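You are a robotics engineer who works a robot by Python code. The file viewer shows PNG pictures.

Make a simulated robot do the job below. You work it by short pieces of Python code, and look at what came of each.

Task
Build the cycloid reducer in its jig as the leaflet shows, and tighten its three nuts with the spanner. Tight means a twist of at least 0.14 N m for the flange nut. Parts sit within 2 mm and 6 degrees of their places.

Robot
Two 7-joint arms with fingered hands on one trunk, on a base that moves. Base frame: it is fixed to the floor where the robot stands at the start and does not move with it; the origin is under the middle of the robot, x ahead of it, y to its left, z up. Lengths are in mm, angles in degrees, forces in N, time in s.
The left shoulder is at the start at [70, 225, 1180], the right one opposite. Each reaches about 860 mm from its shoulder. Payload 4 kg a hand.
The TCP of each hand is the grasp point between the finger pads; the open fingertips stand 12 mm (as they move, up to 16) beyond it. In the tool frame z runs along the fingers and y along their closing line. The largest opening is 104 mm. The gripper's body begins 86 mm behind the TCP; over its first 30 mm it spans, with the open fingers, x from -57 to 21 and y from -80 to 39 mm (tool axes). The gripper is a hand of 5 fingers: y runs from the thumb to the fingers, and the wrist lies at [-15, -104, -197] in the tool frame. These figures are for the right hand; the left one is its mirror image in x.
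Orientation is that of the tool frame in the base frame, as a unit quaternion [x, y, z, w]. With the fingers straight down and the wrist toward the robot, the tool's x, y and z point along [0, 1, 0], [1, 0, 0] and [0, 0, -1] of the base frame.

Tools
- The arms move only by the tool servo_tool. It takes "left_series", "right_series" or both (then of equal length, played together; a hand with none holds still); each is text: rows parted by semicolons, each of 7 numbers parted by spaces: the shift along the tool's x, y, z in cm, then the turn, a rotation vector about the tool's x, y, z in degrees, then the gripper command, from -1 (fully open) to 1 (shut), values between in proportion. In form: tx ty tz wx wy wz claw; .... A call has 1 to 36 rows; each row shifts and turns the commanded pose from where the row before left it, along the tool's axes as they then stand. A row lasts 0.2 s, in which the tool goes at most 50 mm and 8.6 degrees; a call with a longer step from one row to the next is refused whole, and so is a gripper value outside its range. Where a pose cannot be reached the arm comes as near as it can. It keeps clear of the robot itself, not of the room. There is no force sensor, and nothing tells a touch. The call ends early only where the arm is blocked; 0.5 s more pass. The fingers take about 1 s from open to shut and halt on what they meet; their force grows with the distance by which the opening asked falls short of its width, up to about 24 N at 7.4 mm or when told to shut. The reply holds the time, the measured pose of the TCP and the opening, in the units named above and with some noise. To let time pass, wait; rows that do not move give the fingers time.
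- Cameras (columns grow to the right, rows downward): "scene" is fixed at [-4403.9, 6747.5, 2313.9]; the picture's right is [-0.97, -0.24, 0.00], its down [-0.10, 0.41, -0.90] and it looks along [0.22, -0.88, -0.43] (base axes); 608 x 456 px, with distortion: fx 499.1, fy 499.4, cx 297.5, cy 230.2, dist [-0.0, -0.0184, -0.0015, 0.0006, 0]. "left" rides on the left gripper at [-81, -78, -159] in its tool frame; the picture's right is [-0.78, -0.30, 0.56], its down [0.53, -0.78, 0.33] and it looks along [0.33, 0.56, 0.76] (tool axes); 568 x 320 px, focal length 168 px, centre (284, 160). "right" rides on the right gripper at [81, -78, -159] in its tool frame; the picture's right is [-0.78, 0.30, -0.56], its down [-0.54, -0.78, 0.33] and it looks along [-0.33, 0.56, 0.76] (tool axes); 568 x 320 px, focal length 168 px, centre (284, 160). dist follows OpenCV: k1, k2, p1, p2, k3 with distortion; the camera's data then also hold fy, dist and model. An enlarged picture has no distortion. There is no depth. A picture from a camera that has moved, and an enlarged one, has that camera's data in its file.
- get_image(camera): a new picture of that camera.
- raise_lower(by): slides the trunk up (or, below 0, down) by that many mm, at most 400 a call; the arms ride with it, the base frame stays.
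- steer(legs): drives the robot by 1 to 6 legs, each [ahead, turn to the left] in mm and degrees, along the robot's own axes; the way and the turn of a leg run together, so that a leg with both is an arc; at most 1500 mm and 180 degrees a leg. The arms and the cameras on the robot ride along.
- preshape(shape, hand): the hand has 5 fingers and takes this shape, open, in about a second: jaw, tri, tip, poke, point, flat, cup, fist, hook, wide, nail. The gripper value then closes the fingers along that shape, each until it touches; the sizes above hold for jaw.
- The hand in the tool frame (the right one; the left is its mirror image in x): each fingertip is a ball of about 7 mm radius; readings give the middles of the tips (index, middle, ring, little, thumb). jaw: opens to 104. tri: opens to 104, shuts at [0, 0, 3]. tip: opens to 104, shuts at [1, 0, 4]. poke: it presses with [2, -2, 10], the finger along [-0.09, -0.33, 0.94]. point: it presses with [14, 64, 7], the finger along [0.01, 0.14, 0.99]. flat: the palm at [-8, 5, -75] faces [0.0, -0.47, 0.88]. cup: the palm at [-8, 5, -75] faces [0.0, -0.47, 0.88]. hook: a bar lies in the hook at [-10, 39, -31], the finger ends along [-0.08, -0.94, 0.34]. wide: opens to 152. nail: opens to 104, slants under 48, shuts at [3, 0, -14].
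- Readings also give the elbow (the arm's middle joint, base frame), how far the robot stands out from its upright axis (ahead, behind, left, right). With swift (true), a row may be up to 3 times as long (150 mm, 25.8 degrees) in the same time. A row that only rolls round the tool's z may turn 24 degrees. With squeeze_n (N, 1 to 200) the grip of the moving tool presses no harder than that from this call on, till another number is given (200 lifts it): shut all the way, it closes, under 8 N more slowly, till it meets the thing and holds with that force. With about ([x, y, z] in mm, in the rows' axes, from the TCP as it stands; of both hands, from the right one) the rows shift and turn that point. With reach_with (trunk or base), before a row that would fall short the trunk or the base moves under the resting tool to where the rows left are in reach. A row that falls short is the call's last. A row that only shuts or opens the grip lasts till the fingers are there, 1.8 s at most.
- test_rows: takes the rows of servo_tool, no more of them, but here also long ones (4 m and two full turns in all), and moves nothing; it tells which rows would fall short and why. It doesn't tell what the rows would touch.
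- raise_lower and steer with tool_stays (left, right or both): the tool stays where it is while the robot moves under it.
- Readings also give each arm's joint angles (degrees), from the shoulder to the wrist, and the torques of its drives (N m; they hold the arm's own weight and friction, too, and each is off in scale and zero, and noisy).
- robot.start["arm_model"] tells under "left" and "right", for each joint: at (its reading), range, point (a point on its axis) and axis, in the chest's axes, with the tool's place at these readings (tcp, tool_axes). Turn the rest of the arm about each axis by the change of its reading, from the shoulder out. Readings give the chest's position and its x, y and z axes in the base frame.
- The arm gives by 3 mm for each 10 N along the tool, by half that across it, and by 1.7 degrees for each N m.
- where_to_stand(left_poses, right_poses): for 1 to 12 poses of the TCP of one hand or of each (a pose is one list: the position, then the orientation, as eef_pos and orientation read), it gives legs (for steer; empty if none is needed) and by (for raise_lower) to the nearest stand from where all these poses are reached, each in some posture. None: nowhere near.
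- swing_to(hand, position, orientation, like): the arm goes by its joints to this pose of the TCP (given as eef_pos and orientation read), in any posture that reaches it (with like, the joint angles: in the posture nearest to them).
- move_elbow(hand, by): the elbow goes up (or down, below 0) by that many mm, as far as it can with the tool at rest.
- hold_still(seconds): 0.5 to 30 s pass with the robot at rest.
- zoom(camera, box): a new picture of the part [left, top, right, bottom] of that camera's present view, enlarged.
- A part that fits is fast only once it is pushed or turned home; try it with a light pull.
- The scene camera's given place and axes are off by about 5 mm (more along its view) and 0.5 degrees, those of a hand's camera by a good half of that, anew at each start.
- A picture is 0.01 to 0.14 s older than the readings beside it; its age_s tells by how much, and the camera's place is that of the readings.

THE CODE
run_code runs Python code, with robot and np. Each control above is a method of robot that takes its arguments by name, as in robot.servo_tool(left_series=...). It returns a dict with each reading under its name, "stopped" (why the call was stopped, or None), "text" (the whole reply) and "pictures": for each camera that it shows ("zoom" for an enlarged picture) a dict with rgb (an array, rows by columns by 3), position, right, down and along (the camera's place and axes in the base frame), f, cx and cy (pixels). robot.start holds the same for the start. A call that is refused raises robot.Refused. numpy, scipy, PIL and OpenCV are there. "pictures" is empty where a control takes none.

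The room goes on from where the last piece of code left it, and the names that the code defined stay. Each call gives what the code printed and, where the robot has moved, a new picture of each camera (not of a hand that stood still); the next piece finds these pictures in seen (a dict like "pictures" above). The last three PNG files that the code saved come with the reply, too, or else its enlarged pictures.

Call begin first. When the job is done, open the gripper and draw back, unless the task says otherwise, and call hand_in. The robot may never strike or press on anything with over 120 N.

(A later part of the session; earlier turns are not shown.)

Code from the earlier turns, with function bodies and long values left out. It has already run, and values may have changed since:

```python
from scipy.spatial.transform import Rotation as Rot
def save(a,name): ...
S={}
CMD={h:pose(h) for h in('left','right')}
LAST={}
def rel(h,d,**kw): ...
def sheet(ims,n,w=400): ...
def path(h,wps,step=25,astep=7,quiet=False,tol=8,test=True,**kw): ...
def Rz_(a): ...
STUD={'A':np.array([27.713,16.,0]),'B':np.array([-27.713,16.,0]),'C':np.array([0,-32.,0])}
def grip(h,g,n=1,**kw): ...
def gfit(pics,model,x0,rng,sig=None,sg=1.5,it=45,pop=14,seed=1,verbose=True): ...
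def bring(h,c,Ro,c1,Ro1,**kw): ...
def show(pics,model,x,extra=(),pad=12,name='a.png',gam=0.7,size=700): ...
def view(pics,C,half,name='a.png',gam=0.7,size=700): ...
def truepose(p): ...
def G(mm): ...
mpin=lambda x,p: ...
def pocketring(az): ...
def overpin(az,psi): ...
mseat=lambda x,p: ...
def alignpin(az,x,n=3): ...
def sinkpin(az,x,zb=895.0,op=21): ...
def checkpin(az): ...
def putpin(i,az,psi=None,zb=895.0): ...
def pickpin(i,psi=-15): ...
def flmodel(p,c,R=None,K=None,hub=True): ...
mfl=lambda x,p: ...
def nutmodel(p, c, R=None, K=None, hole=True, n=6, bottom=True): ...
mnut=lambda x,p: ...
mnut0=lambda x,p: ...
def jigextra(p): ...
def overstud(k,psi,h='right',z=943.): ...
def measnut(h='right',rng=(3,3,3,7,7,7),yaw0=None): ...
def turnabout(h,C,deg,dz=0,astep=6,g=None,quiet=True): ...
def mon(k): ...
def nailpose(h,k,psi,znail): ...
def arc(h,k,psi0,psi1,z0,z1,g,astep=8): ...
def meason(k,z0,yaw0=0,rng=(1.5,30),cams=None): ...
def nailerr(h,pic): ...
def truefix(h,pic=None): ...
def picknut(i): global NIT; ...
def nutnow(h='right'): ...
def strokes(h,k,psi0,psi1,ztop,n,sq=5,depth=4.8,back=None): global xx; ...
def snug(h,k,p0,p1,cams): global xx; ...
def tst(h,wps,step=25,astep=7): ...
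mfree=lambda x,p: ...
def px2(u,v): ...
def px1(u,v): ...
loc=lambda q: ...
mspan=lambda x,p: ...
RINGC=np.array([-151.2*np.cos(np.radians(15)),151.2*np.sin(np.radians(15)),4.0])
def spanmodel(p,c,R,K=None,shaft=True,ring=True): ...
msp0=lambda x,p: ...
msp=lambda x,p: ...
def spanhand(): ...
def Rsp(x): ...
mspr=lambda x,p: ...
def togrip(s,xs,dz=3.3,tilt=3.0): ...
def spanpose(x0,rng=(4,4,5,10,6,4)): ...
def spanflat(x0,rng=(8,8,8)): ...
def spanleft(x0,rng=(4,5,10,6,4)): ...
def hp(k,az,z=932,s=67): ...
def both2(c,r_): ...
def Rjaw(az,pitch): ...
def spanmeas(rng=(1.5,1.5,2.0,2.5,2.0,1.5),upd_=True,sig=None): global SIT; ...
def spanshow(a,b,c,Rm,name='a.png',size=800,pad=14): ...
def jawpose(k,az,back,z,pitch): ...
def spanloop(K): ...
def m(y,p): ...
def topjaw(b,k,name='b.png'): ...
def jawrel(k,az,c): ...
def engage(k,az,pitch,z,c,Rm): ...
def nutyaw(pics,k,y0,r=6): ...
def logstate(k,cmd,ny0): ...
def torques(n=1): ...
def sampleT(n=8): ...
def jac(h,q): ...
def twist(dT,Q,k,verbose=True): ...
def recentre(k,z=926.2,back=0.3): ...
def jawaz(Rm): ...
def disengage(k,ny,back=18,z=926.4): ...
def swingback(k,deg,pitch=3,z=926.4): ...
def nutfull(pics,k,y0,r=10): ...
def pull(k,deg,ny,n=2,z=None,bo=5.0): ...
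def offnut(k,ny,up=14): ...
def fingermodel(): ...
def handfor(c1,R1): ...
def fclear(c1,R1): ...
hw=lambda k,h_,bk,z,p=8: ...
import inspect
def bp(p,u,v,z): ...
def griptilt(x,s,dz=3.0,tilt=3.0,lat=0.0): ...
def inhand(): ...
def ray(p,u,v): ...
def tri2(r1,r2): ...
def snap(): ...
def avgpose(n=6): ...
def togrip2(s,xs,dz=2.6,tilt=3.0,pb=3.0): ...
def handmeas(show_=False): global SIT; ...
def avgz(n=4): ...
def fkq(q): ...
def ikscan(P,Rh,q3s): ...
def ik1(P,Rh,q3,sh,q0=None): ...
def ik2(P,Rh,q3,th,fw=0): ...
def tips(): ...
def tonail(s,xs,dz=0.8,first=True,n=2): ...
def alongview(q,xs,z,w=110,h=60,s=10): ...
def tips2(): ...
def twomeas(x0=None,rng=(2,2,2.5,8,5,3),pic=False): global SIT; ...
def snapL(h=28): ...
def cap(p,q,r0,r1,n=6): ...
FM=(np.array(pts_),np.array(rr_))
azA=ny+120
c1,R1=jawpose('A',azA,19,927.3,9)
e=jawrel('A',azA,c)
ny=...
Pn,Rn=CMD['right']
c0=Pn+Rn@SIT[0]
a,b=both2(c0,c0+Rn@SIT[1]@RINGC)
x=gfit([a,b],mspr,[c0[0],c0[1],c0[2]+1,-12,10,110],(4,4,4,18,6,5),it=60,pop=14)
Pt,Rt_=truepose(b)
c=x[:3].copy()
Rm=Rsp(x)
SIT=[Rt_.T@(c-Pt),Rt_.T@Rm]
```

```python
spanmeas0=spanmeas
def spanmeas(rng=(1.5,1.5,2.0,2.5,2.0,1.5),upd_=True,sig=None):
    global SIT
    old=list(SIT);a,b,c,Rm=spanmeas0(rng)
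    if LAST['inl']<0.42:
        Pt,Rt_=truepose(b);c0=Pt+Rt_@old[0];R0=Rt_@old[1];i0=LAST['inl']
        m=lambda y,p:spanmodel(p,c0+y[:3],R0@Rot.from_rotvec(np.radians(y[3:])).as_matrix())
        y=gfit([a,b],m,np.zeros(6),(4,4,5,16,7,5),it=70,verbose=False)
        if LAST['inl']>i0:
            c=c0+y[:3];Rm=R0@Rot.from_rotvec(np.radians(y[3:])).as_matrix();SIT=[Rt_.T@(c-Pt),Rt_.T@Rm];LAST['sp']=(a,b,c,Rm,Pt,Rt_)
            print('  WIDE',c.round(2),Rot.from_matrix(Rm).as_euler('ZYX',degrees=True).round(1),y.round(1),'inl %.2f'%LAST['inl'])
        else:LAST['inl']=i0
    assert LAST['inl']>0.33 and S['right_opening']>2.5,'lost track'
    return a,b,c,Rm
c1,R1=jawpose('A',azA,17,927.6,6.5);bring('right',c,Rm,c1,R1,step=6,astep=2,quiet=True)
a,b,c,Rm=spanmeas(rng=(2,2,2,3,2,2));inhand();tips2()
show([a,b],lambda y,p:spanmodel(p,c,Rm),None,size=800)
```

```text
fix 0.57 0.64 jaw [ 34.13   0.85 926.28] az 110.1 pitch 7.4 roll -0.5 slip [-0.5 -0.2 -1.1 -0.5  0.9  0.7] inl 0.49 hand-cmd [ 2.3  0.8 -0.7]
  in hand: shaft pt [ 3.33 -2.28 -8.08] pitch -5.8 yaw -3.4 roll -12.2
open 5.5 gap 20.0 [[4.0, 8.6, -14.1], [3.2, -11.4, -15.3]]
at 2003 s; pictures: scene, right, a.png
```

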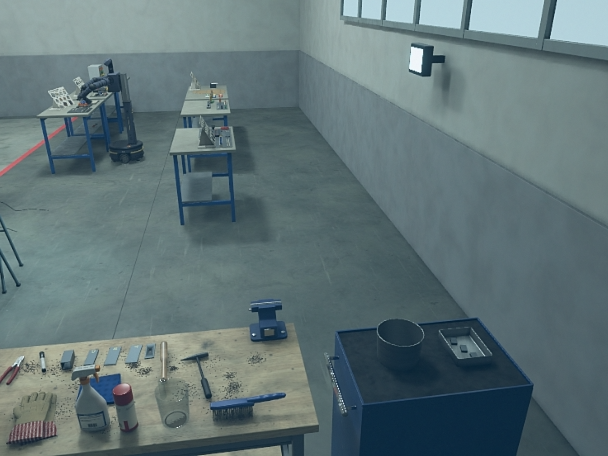

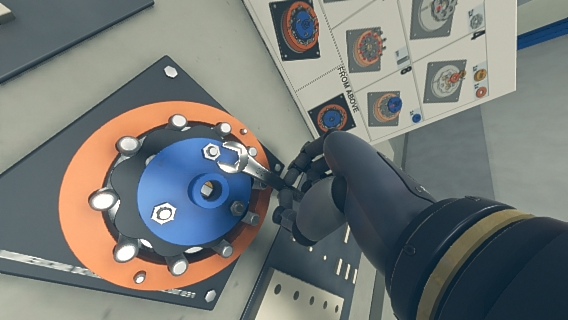

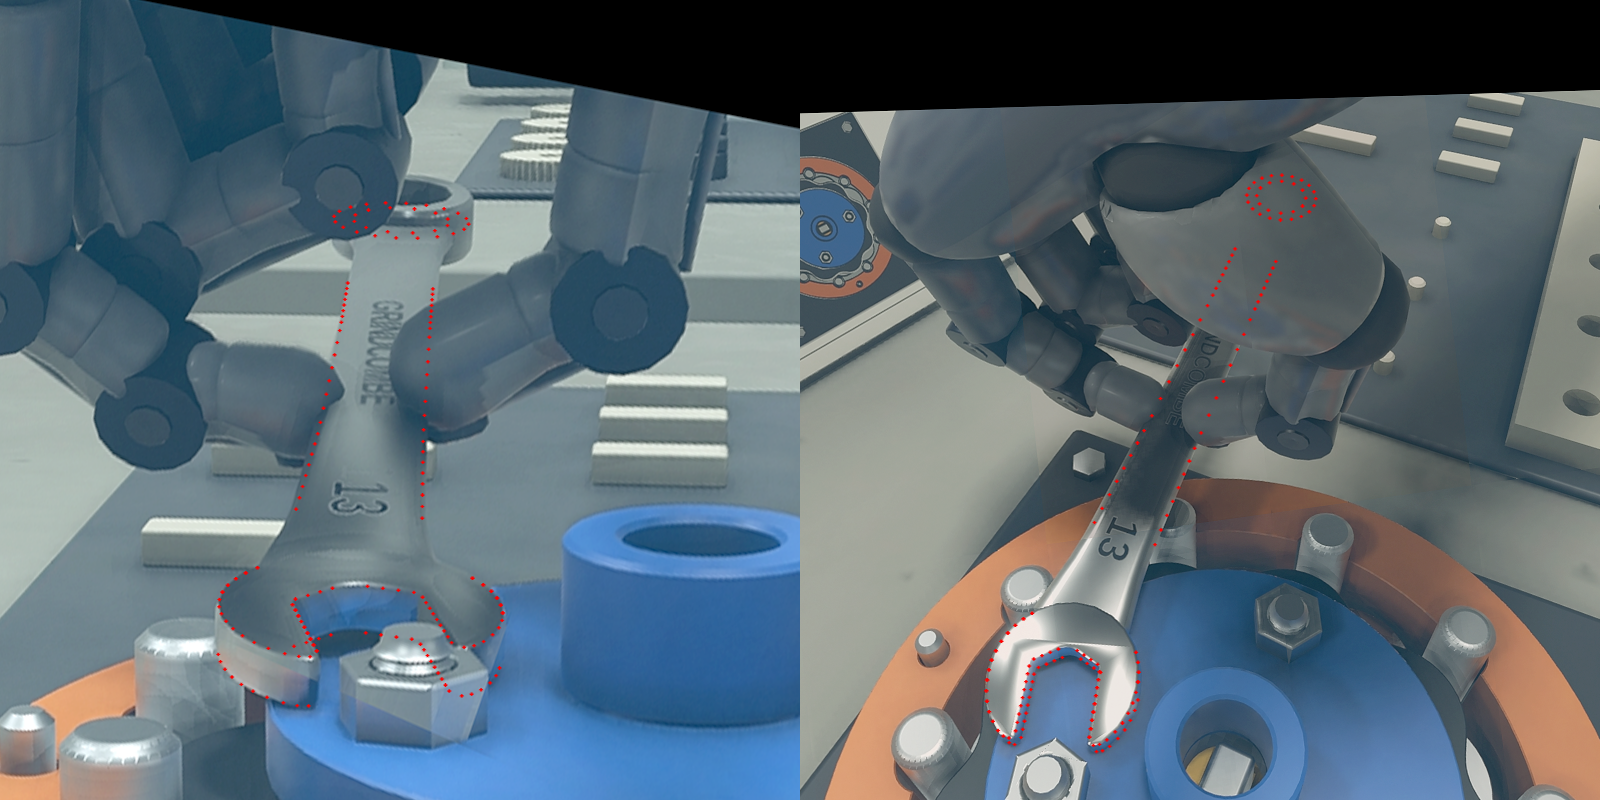

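```python
c1,R1=jawpose('A',azA,16,927.2,6);bring('right',c,Rm,c1,R1,step=3,astep=2,quiet=True)
a,b,c,Rm=spanmeas(rng=(1.5,1.5,1.5,2,2.5,1.5))
a,b,c,Rm=engage('A',azA,6,927.0,c,Rm);inhand()
e=jawrel('A',azA,c);print(S['right_opening'],fclear(c,Rm))
if e[0]>-2 and LAST['inl']>0.35:
    b1,b2,ny=pull('A',13,ny,z=926.9);inhand();print(S['right_opening'])
a,b=LAST['sp'][:2];view([a,b],[*STUD['A'][:2],926],36,size=800)
```

```text
fix 0.56 0.65 jaw [ 33.29   0.86 926.3 ] az 109.8 pitch 7.1 roll -0.0 slip [ 0.4 -0.1 -0.7  0.2  0.6 -0.3] inl 0.50 hand-cmd [ 2.5  0.8 -0.3]
fix 0.57 0.66 jaw [ 31.62   2.38 926.21] az 110.1 pitch 6.4 roll 0.3 slip [-0.2 -0.2 -1.1  0.2  0.9  0.3] inl 0.51 hand-cmd [ 1.8  1.1 -0.5]
   along -14.14 side 0.93
fix 0.57 0.65 jaw [ 32.13   1.42 925.97] az 110.1 pitch 5.6 roll 1.7 slip [-0.6  0.2 -0.3  1.6 -0.4  0.6] inl 0.48 hand-cmd [ 1.6  0.1 -1.2]
   along -15.21 side 0.77
fix 0.58 0.66 jaw [ 32.08   3.51 926.98] az 110.0 pitch 7.3 roll -3.8 slip [-0.1  0.4 -0.4 -3.9  1.5  0.1] inl 0.51 hand-cmd [ 1.5  1.  -0.9]
   along -13.24 side 0.11
fix 0.57 0.66 jaw [ 31.32   5.86 926.61] az 110.4 pitch 7.4 roll -2.7 slip [-0.4 -0.4 -0.5  1.   0.   0.3] inl 0.55 hand-cmd [ 2.4 -0.3 -0.8]
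   along -10.77 side 0.03
fix 0.53 0.66 jaw [ 27.74  15.97 926.9 ] az 110.1 pitch 7.1 roll -2.2 slip [ 0.2  0.  -0.2  0.6 -0.2 -0.3] inl 0.55 hand-cmd [ 2.1  0.2 -0.5]
   along -0.04 side -0.02
  in hand: shaft pt [ 3.65 -2.25 -7.62] pitch -3.5 yaw -3.6 roll -13.2
2.7 (9.9, 'pin306')
fix 0.54 0.68 jaw [ 27.65  15.9  926.33] az 97.2 pitch 8.3 roll 0.1 slip [-0.2 -0.1 -0.5  2.1  1.3  0.1] inl 0.57 hand-cmd [ 2.1  0.5 -0.8]
Traceback (most recent call last):
  File "code269", line 6, in <module>
    b1,b2,ny=pull('A',13,ny,z=926.9);inhand();print(S['right_opening'])
             ~~~~^^^^^^^^^^^^^^^^^^^
  File "code196", line 6, in pull
    a,b,c,Rm_=spanmeas(rng=(2,2,1.5,2,1.5,3));az1=jawaz(Rm_)
              ~~~~~~~~^^^^^^^^^^^^^^^^^^^^^^^
  File "code268", line 13, in spanmeas
    assert LAST['inl']>0.33 and S['right_opening']>2.5,'lost track'
           ^^^^^^^^^^^^^^^^^^^^^^^^^^^^^^^^^^^^^^^^^^^
AssertionError: lost track
at 2011 s; pictures: scene, right, 12282_zoom.png, 12283_zoom.png, 12284_zoom.png
```

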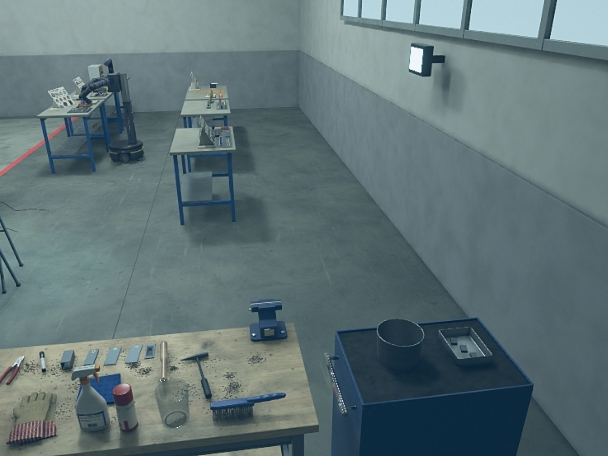

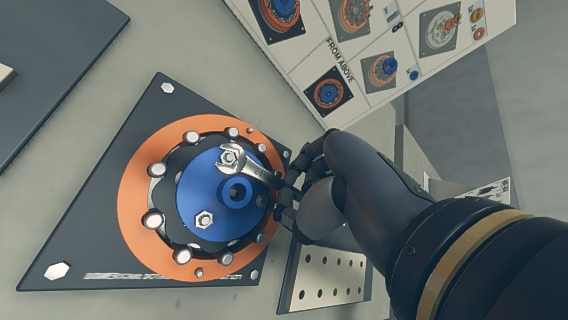

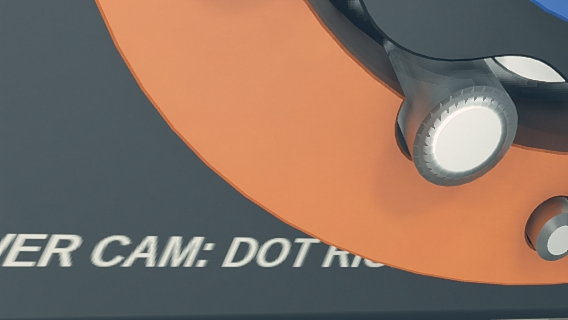

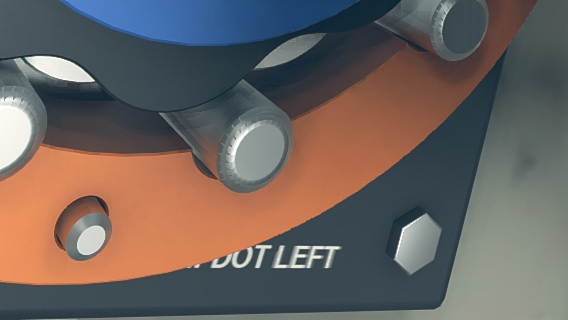

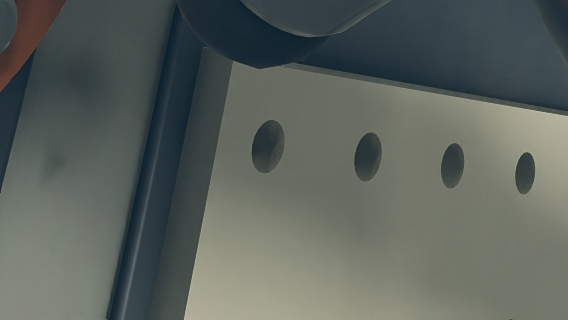

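```python
a,b,c,Rm,Pt,Rt_=LAST['sp'];inhand();tips2()
view([a,b],Pt+Rt_@[2,0,-11],20,size=800);view([a,b],[*STUD['A'][:2],926],40,size=800,name='b.png')
```

```text
in hand: shaft pt [ 3.45 -2.61 -9.28] pitch -1.6 yaw -3.4 roll -11.6
open 2.5 gap 16.3 [[3.3, 6.7, -12.9], [3.6, -9.6, -14.8]]
at 2011 s; pictures: a.png, b.png
```

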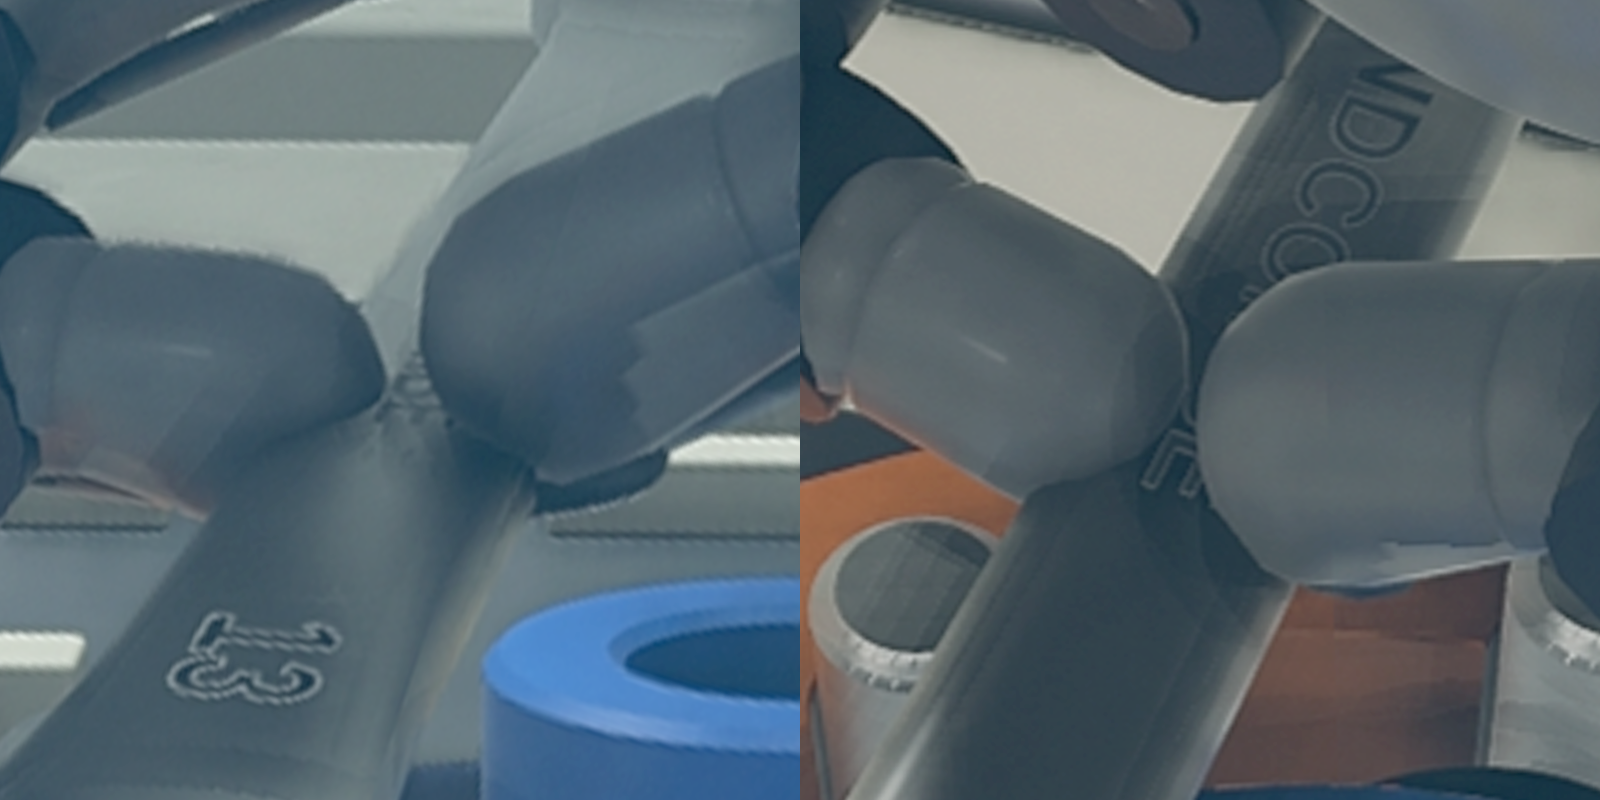

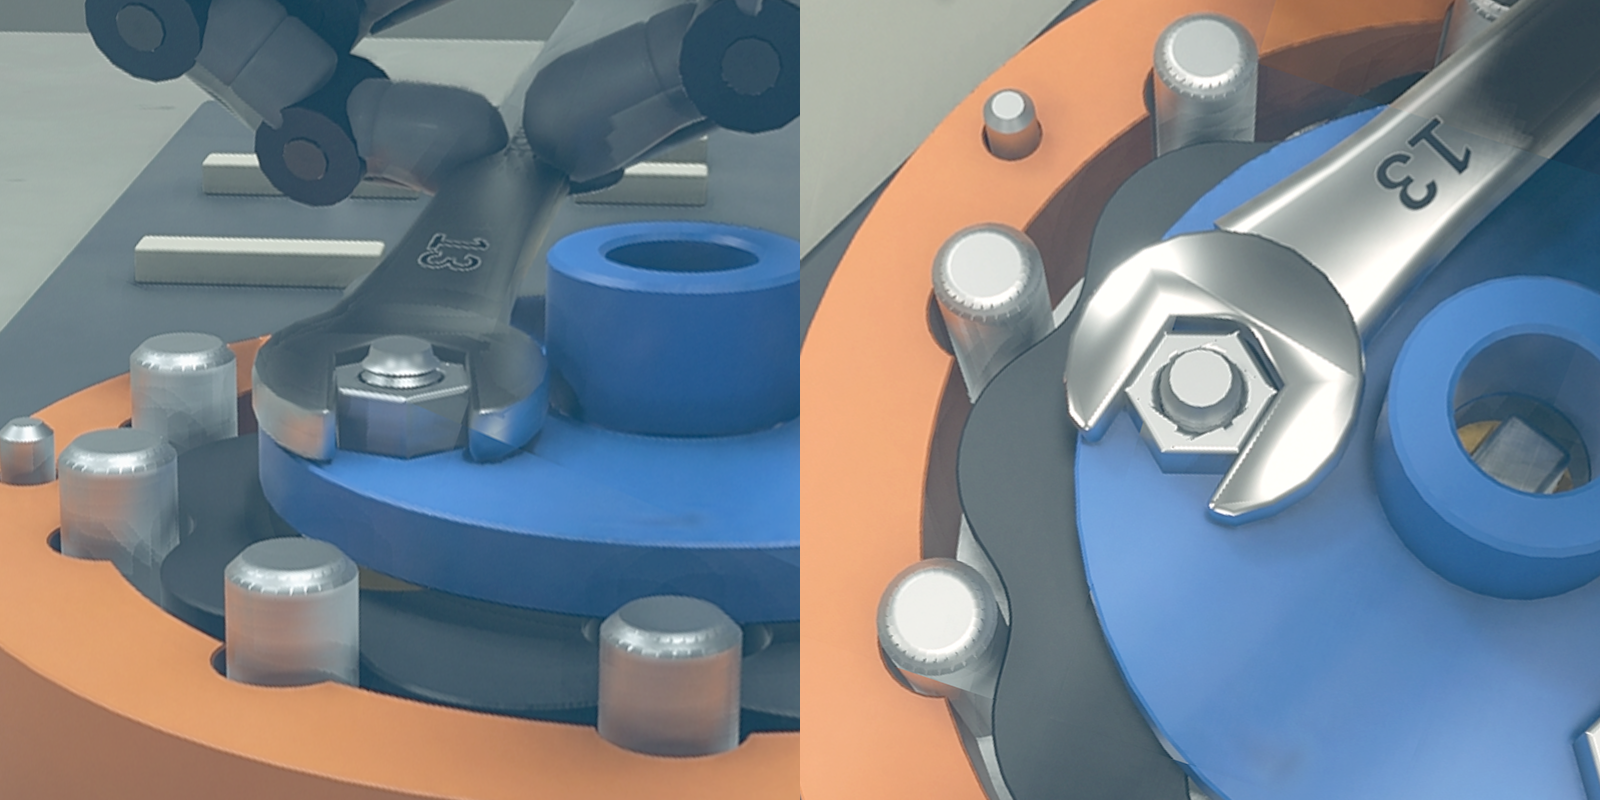

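```python
src=inspect.getsource(spanmeas).replace(" and S['right_opening']>2.5","");exec(src)
ny=-19.6
Cc=STUD['A']+CMD['right'][0]-Pt;turnabout('right',Cc,3.6,dz=0.5,astep=1.8)
az=jawaz(Rm)+3.6
rel('right',Rz_(az)@[-19,0,0]+[0,0,0.5],step=3,quiet=True)
a,b,c,Rm=spanmeas(rng=(2,2,2,3,2.5,3));print(jawrel('A',az,c));inhand();tips2();assert jawrel('A',az,c)[0]<-16.5
xn=nutfull([a,b],'A',ny);ny=xn[1];azA=ny+180
a,b,c,Rm=swingback('A',azA-jawaz(Rm),z=926.8);inhand();tips2()
a,b,c,Rm=engage('A',azA,7.5,927.1,c,Rm);inhand();tips2()
view([a,b],[*STUD['A'][:2],926],36,size=800)
```

```text
fix 0.55 0.66 jaw [ 30.77  -1.34 926.24] az 100.8 pitch 8.8 roll 0.2 slip [-0.2  0.2 -0.8  0.3  0.5  0.1] inl 0.60 hand-cmd [ 1.8  1.7 -1.1]
[-17.6    0.24 926.24]
  in hand: shaft pt [ 3.78 -2.75 -9.19] pitch -1.0 yaw -3.3 roll -11.4
open 2.5 gap 16.3 [[3.3, 6.7, -12.9], [3.6, -9.6, -14.8]]
nut A [928.68 -18.9 ] inl 0.72
fix 0.57 0.58 jaw [ 44.04   8.28 926.5 ] az 161.6 pitch 9.6 roll 0.5 slip [-0.6 -1.  -0.9  0.2  0.7  0.6] inl 0.50 hand-cmd [ 2.1  0.7 -1.2]
  in hand: shaft pt [ 3.86 -3.19 -9.07] pitch -0.2 yaw -3.8 roll -11.5
open 2.4 gap 16.3 [[3.6, 6.7, -12.4], [3.6, -9.6, -14.8]]
fix 0.58 0.62 jaw [ 42.3   11.22 926.3 ] az 161.2 pitch 8.2 roll 0.7 slip [-0.1 -0.3 -0.8  0.4  0.6  0.1] inl 0.50 hand-cmd [ 2.8  0.8 -1.1]
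   along -15.35 side -0.20
fix 0.59 0.63 jaw [ 36.07  13.14 926.35] az 161.2 pitch 8.2 roll 1.0 slip [-0.  -0.2 -0.2  0.2  0.  -0. ] inl 0.52 hand-cmd [ 2.7  1.1 -1.2]
   along -8.83 side -0.00
fix 0.58 0.63 jaw [ 27.72  15.94 926.42] az 161.2 pitch 8.6 roll 1.6 slip [ 0.1 -0.1 -0.8  0.5  0.5  0. ] inl 0.53 hand-cmd [ 2.1  1.3 -0.7]
   along -0.02 side 0.05
  in hand: shaft pt [ 3.76 -3.48 -8.8 ] pitch 1.1 yaw -3.7 roll -10.7
open 2.3 gap 16.3 [[3.6, 6.7, -12.4], [3.6, -9.6, -14.8]]
at 2020 s; pictures: scene, right, a.png
```

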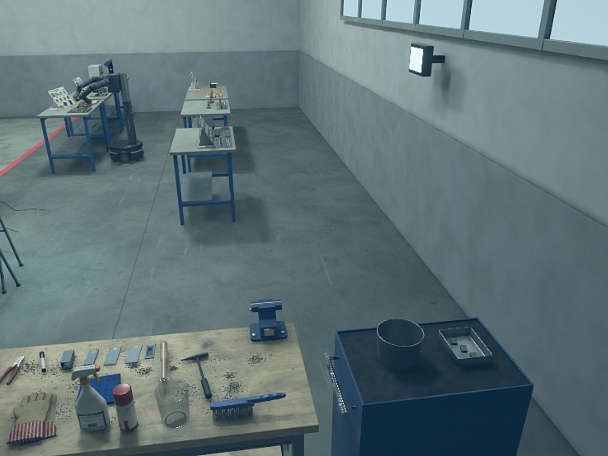

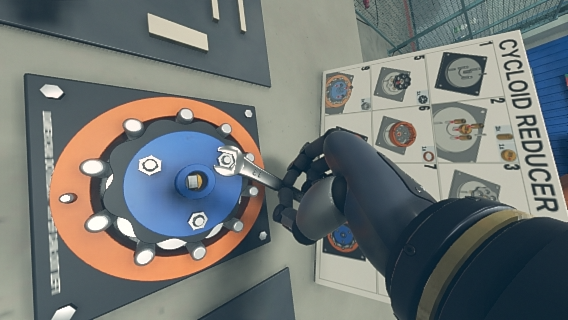

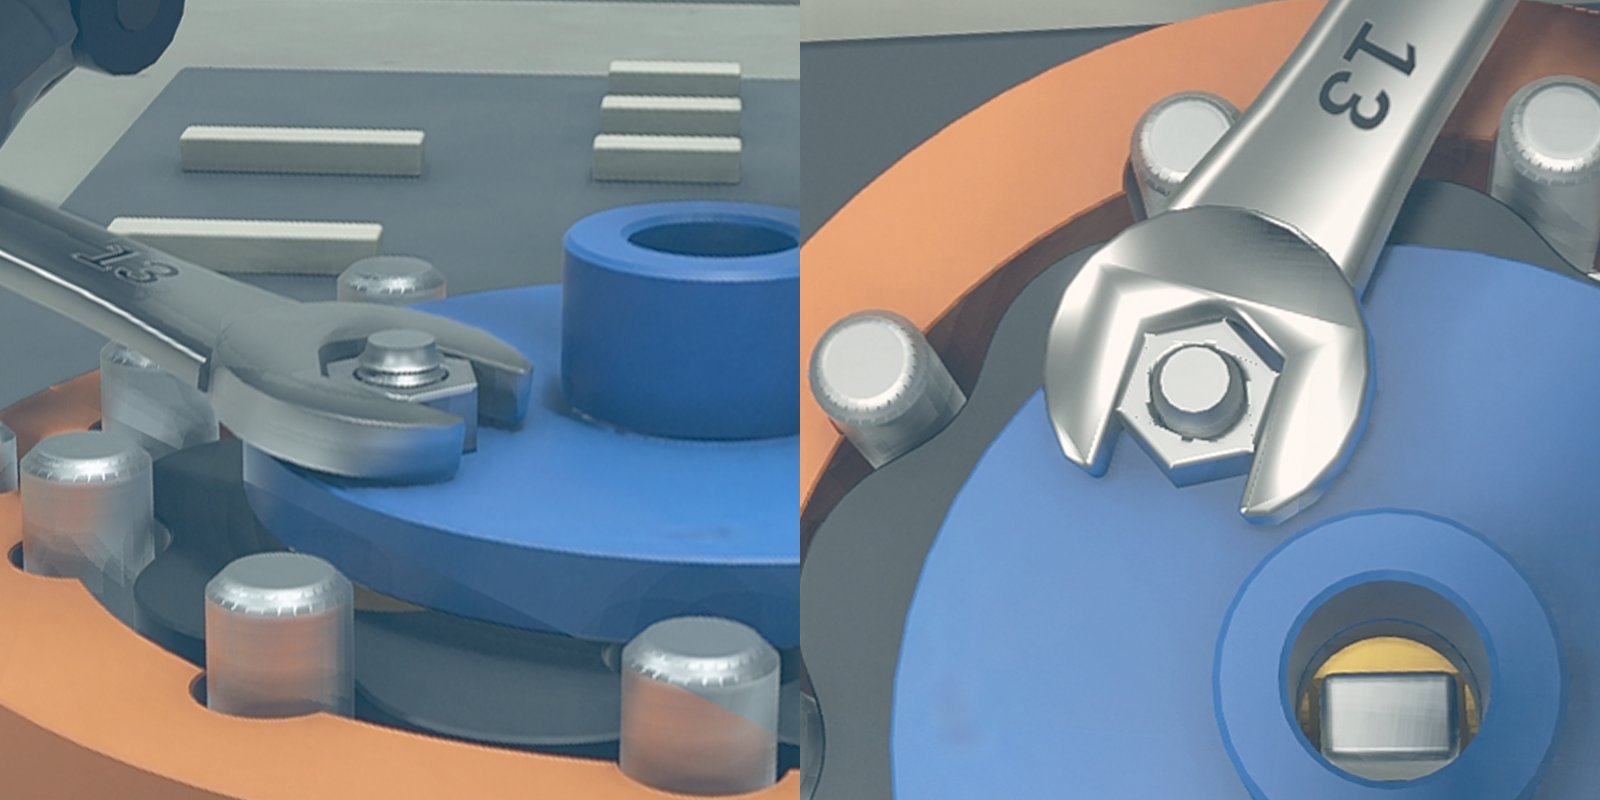

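```python
print([(az,)+fclear(*jawpose('A',az,0,926.5,8.6)) for az in(140,125,110,100,96)])
b1,b2,ny=pull('A',64,ny,n=3,z=926.4);inhand();tips2()
a,b=LAST['sp'][:2];view([a,b],[*STUD['A'][:2],926],36,size=800)
```

```text
[(140, 17.1, 'pin306'), (125, 13.5, 'pin306'), (110, 11.0, 'pin306'), (100, 9.7, 'studC'), (96, 8.3, 'studC')]
fix 0.53 0.69 jaw [ 27.68  15.82 926.18] az 97.7 pitch 9.4 roll 0.3 slip [ 1.  -0.2 -0.4 -1.1  0.6  0.1] inl 0.55 hand-cmd [ 1.5  1.6 -0.4]
fix 0.54 0.69 jaw [ 27.48  16.   926.51] az 101.2 pitch 8.8 roll 1.7 slip [ 1.   0.1  0.4  1.7 -0.8 -1.1] inl 0.55 hand-cmd [-0.1  1.7 -0.3]
== nut A: -18.9 -> about -79.1; spanner loaded 97.7 free 101.2
  force [-3.44  0.49  0.16] twist 0.341 +-0.036 | pure push 3.41 N = 0.247 Nm res [-0.32 -0.69  0.19 -0.24  0.01  0.04 -0.01]
  force [-3.85  0.61  1.12] twist 0.268 +-0.036 | pure push 3.53 N = 0.256 Nm res [-0.04 -0.28 -0.    0.04 -0.02  0.02  0.  ]
  in hand: shaft pt [ 3.91 -2.69 -8.93] pitch 0.9 yaw -2.7 roll -10.1
open 2.2 gap 16.8 [[4.4, 7.2, -13.4], [3.6, -9.6, -14.8]]
at 2033 s; pictures: scene, right, a.png
```

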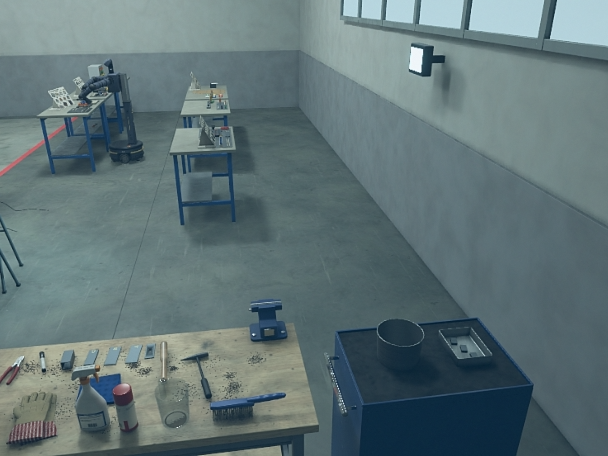

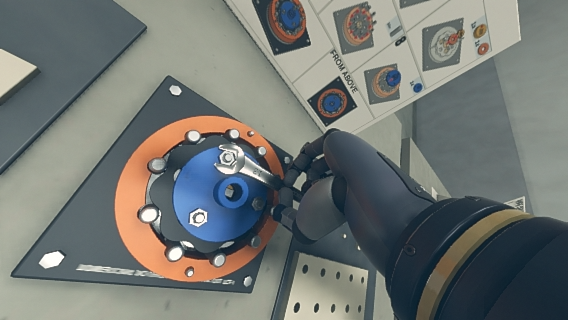

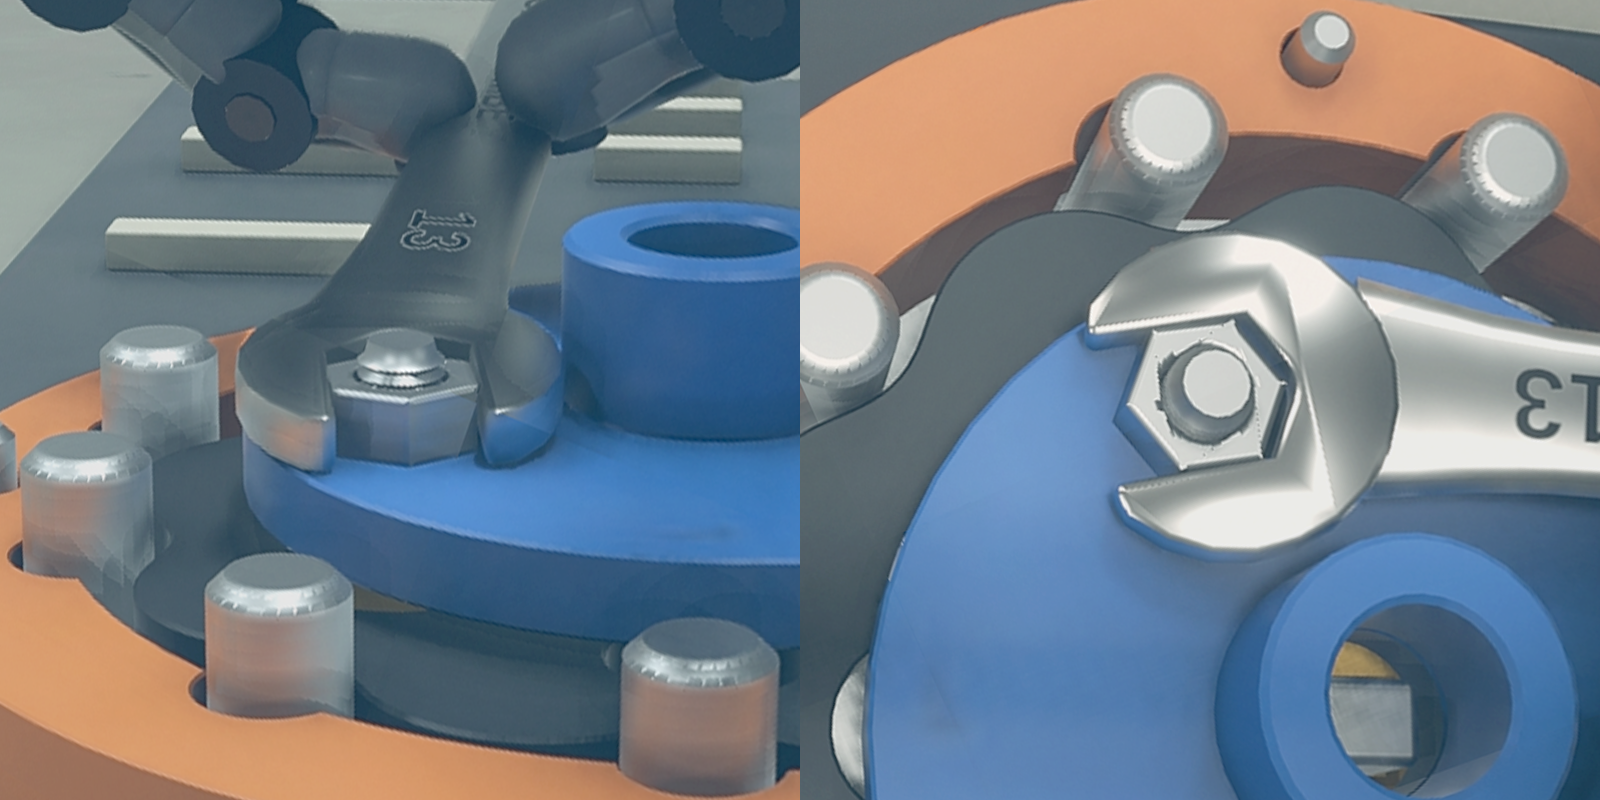

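```python
a,b,c,Rm,Pt,Rt_=LAST['sp'];az=jawaz(Rm)
rel('right',Rz_(az)@[-20,0,0],step=3,quiet=True)
a,b,c,Rm=spanmeas(rng=(2,2,2,3,2.5,3));print(jawrel('A',az,c));assert jawrel('A',az,c)[0]<-16.5
xn=nutfull([a,b],'A',ny);ny=xn[1]
rel('right',[2,0,10],step=4,quiet=True)
a,b,c,Rm=spanmeas(rng=(2,2,8,4,8,3));inhand();tips2()
show([a,b],lambda y,p:spanmodel(p,c,Rm),None,size=800)
```

```text
fix 0.55 0.65 jaw [ 32.98  -2.49 927.01] az 100.0 pitch 7.3 roll 1.4 slip [ 2.   0.7 -0.2 -0.  -1.6 -1.2] inl 0.31 hand-cmd [-0.4  2.1  0.4]
  WIDE [ 32.78  -2.52 930.93] [98.8  7.  -3.1] [ 1.8  0.7  3.7 -4.4 -1.8 -2.5] inl 0.60
[-19.15  -1.38 930.93]
nut A [928.6  -77.65] inl 0.68
fix 0.58 0.67 jaw [ 35.05  -2.29 942.68] az 97.9 pitch 7.5 roll -8.0 slip [-0.4  0.5  1.8 -4.9  0.6 -0.7] inl 0.49 hand-cmd [0.2 1.8 0.3]
  in hand: shaft pt [ 4.4  -5.13 -9.77] pitch -3.3 yaw -0.3 roll -18.6
open 1.1 gap 15.1 [[4.1, 5.7, -14.1], [2.9, -9.4, -15.1]]
at 2036 s; pictures: scene, right, a.png
```

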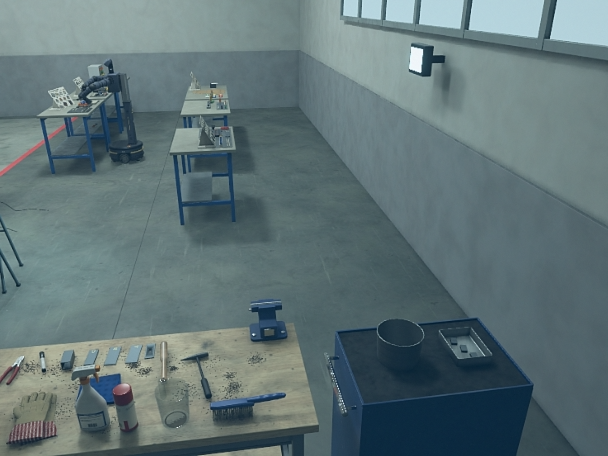

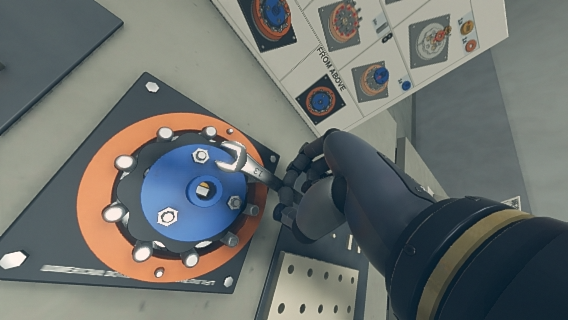

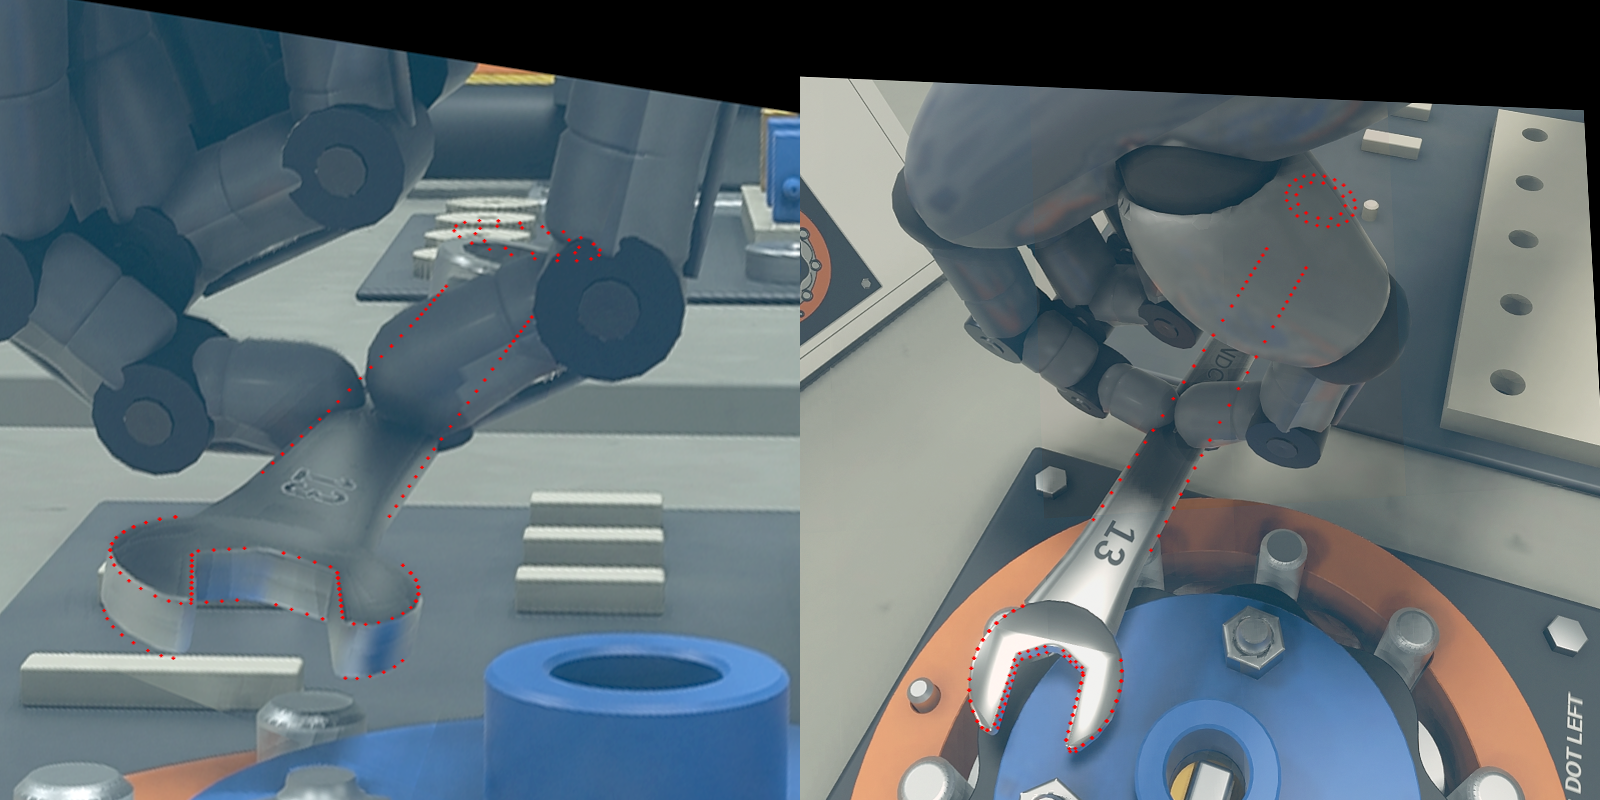

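```python
P0,R0=CMD['right'];e=LAST['sp'][4]-P0
Rt=Rsp([0,0,0,-6,1.5,105]);ct=np.array([80,-220,875.5]);Pd,Rd=handfor(ct,Rt)
X=Pd+FM[0]@Rd.T;print(Pd,'low',(X[:,2]-FM[1]).min())
Pm_,Rm_=handfor(np.array([72,-125,925.]),Rsp([0,0,0,-6,4,103]))
path('right',[(P0+[3,-8,1],R0,1),(P0+[18,-60,0],R0,1),(Pm_,Rm_,1),(Pd+[0,35,22],Rd,1),(Pd+[0,0,9],Rd,1)],step=13,astep=3)
ims=[];snapL(40);save(ims[0],'b.png')
twomeas(rng=(4,4,7,14,8,5),pic=True);tips2()
```

```text
[  82.9  -293.23  867.03] low 869.5213176531888
right P [  83.  -294.   876.9] yaw -0.7 err [ 0.1 -0.8  0.9] [-0.3 -0.2  0. ] open 1.1 q [80, 46, -101, 84, -118, 56, -132]
t 2040 jaw [  80.5 -218.1  885.2] inl 0.53 open 1.1  in hand: shaft pt [ 4.4  -3.87 -8.76] pitch -3.9 yaw -1.3 roll -19.1
open 1.1 gap 15.1 [[4.1, 5.7, -14.1], [2.9, -9.4, -15.1]]
at 2040 s; pictures: scene, right, b.png, a.png
```

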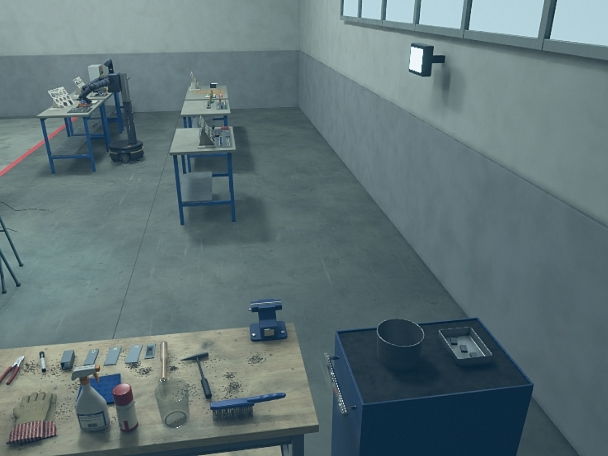

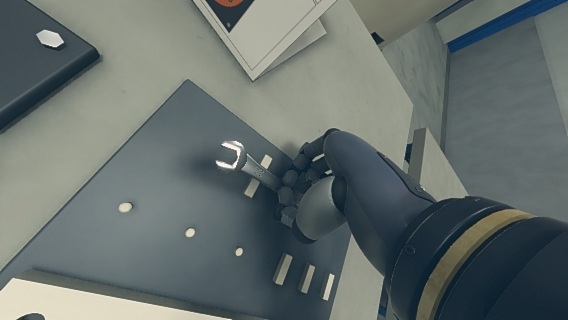

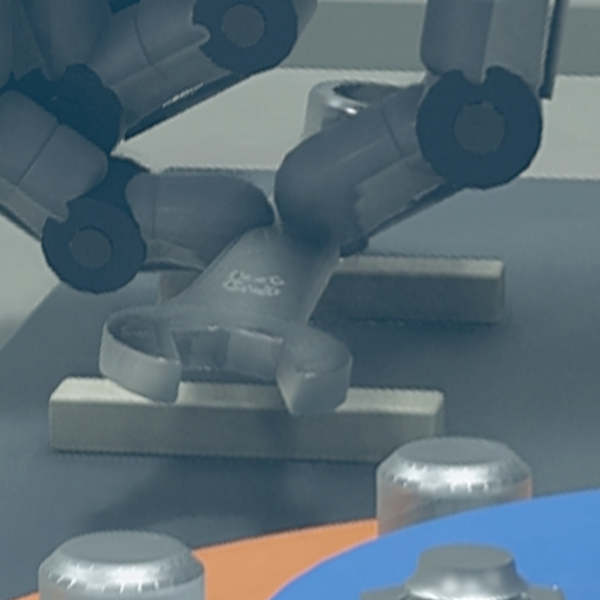

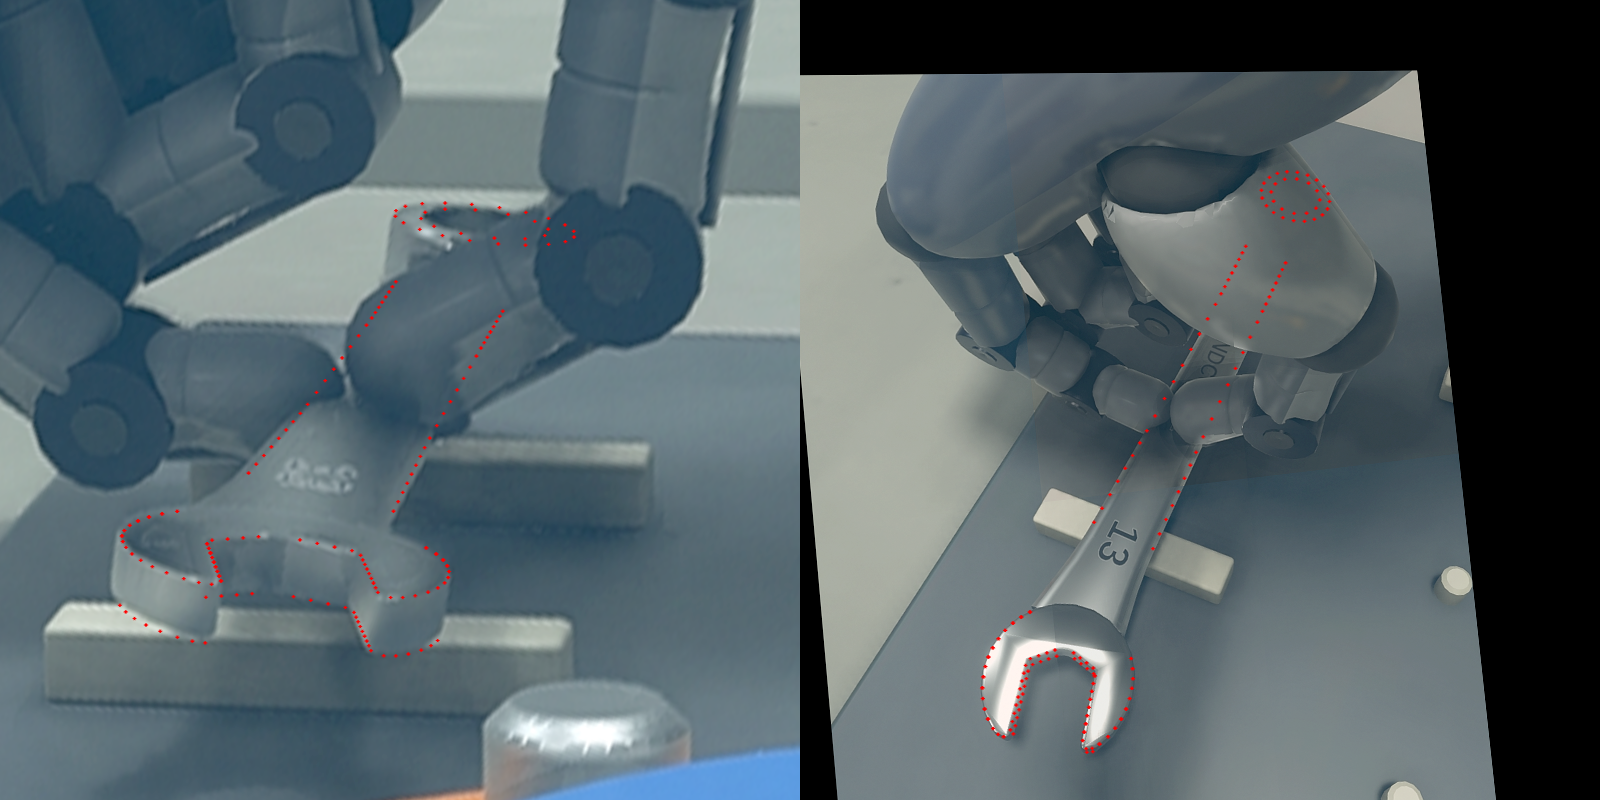

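```python
rel('right',[-4,-1,-11],step=3,quiet=True)
ims=[];snapL(40)
for o in(6,11,16):grip('right',G(o),1)
snapL(40)
for o in(22,30):grip('right',G(o),1)
snapL(40);tips2();save(sheet(ims,3,600),'a.png')
```

```text
open 30.7 gap 46.5 [[2.1, 22.9, -13.8], [2.3, -23.6, -15.9]]
at 2045 s; pictures: scene, right, a.png
```

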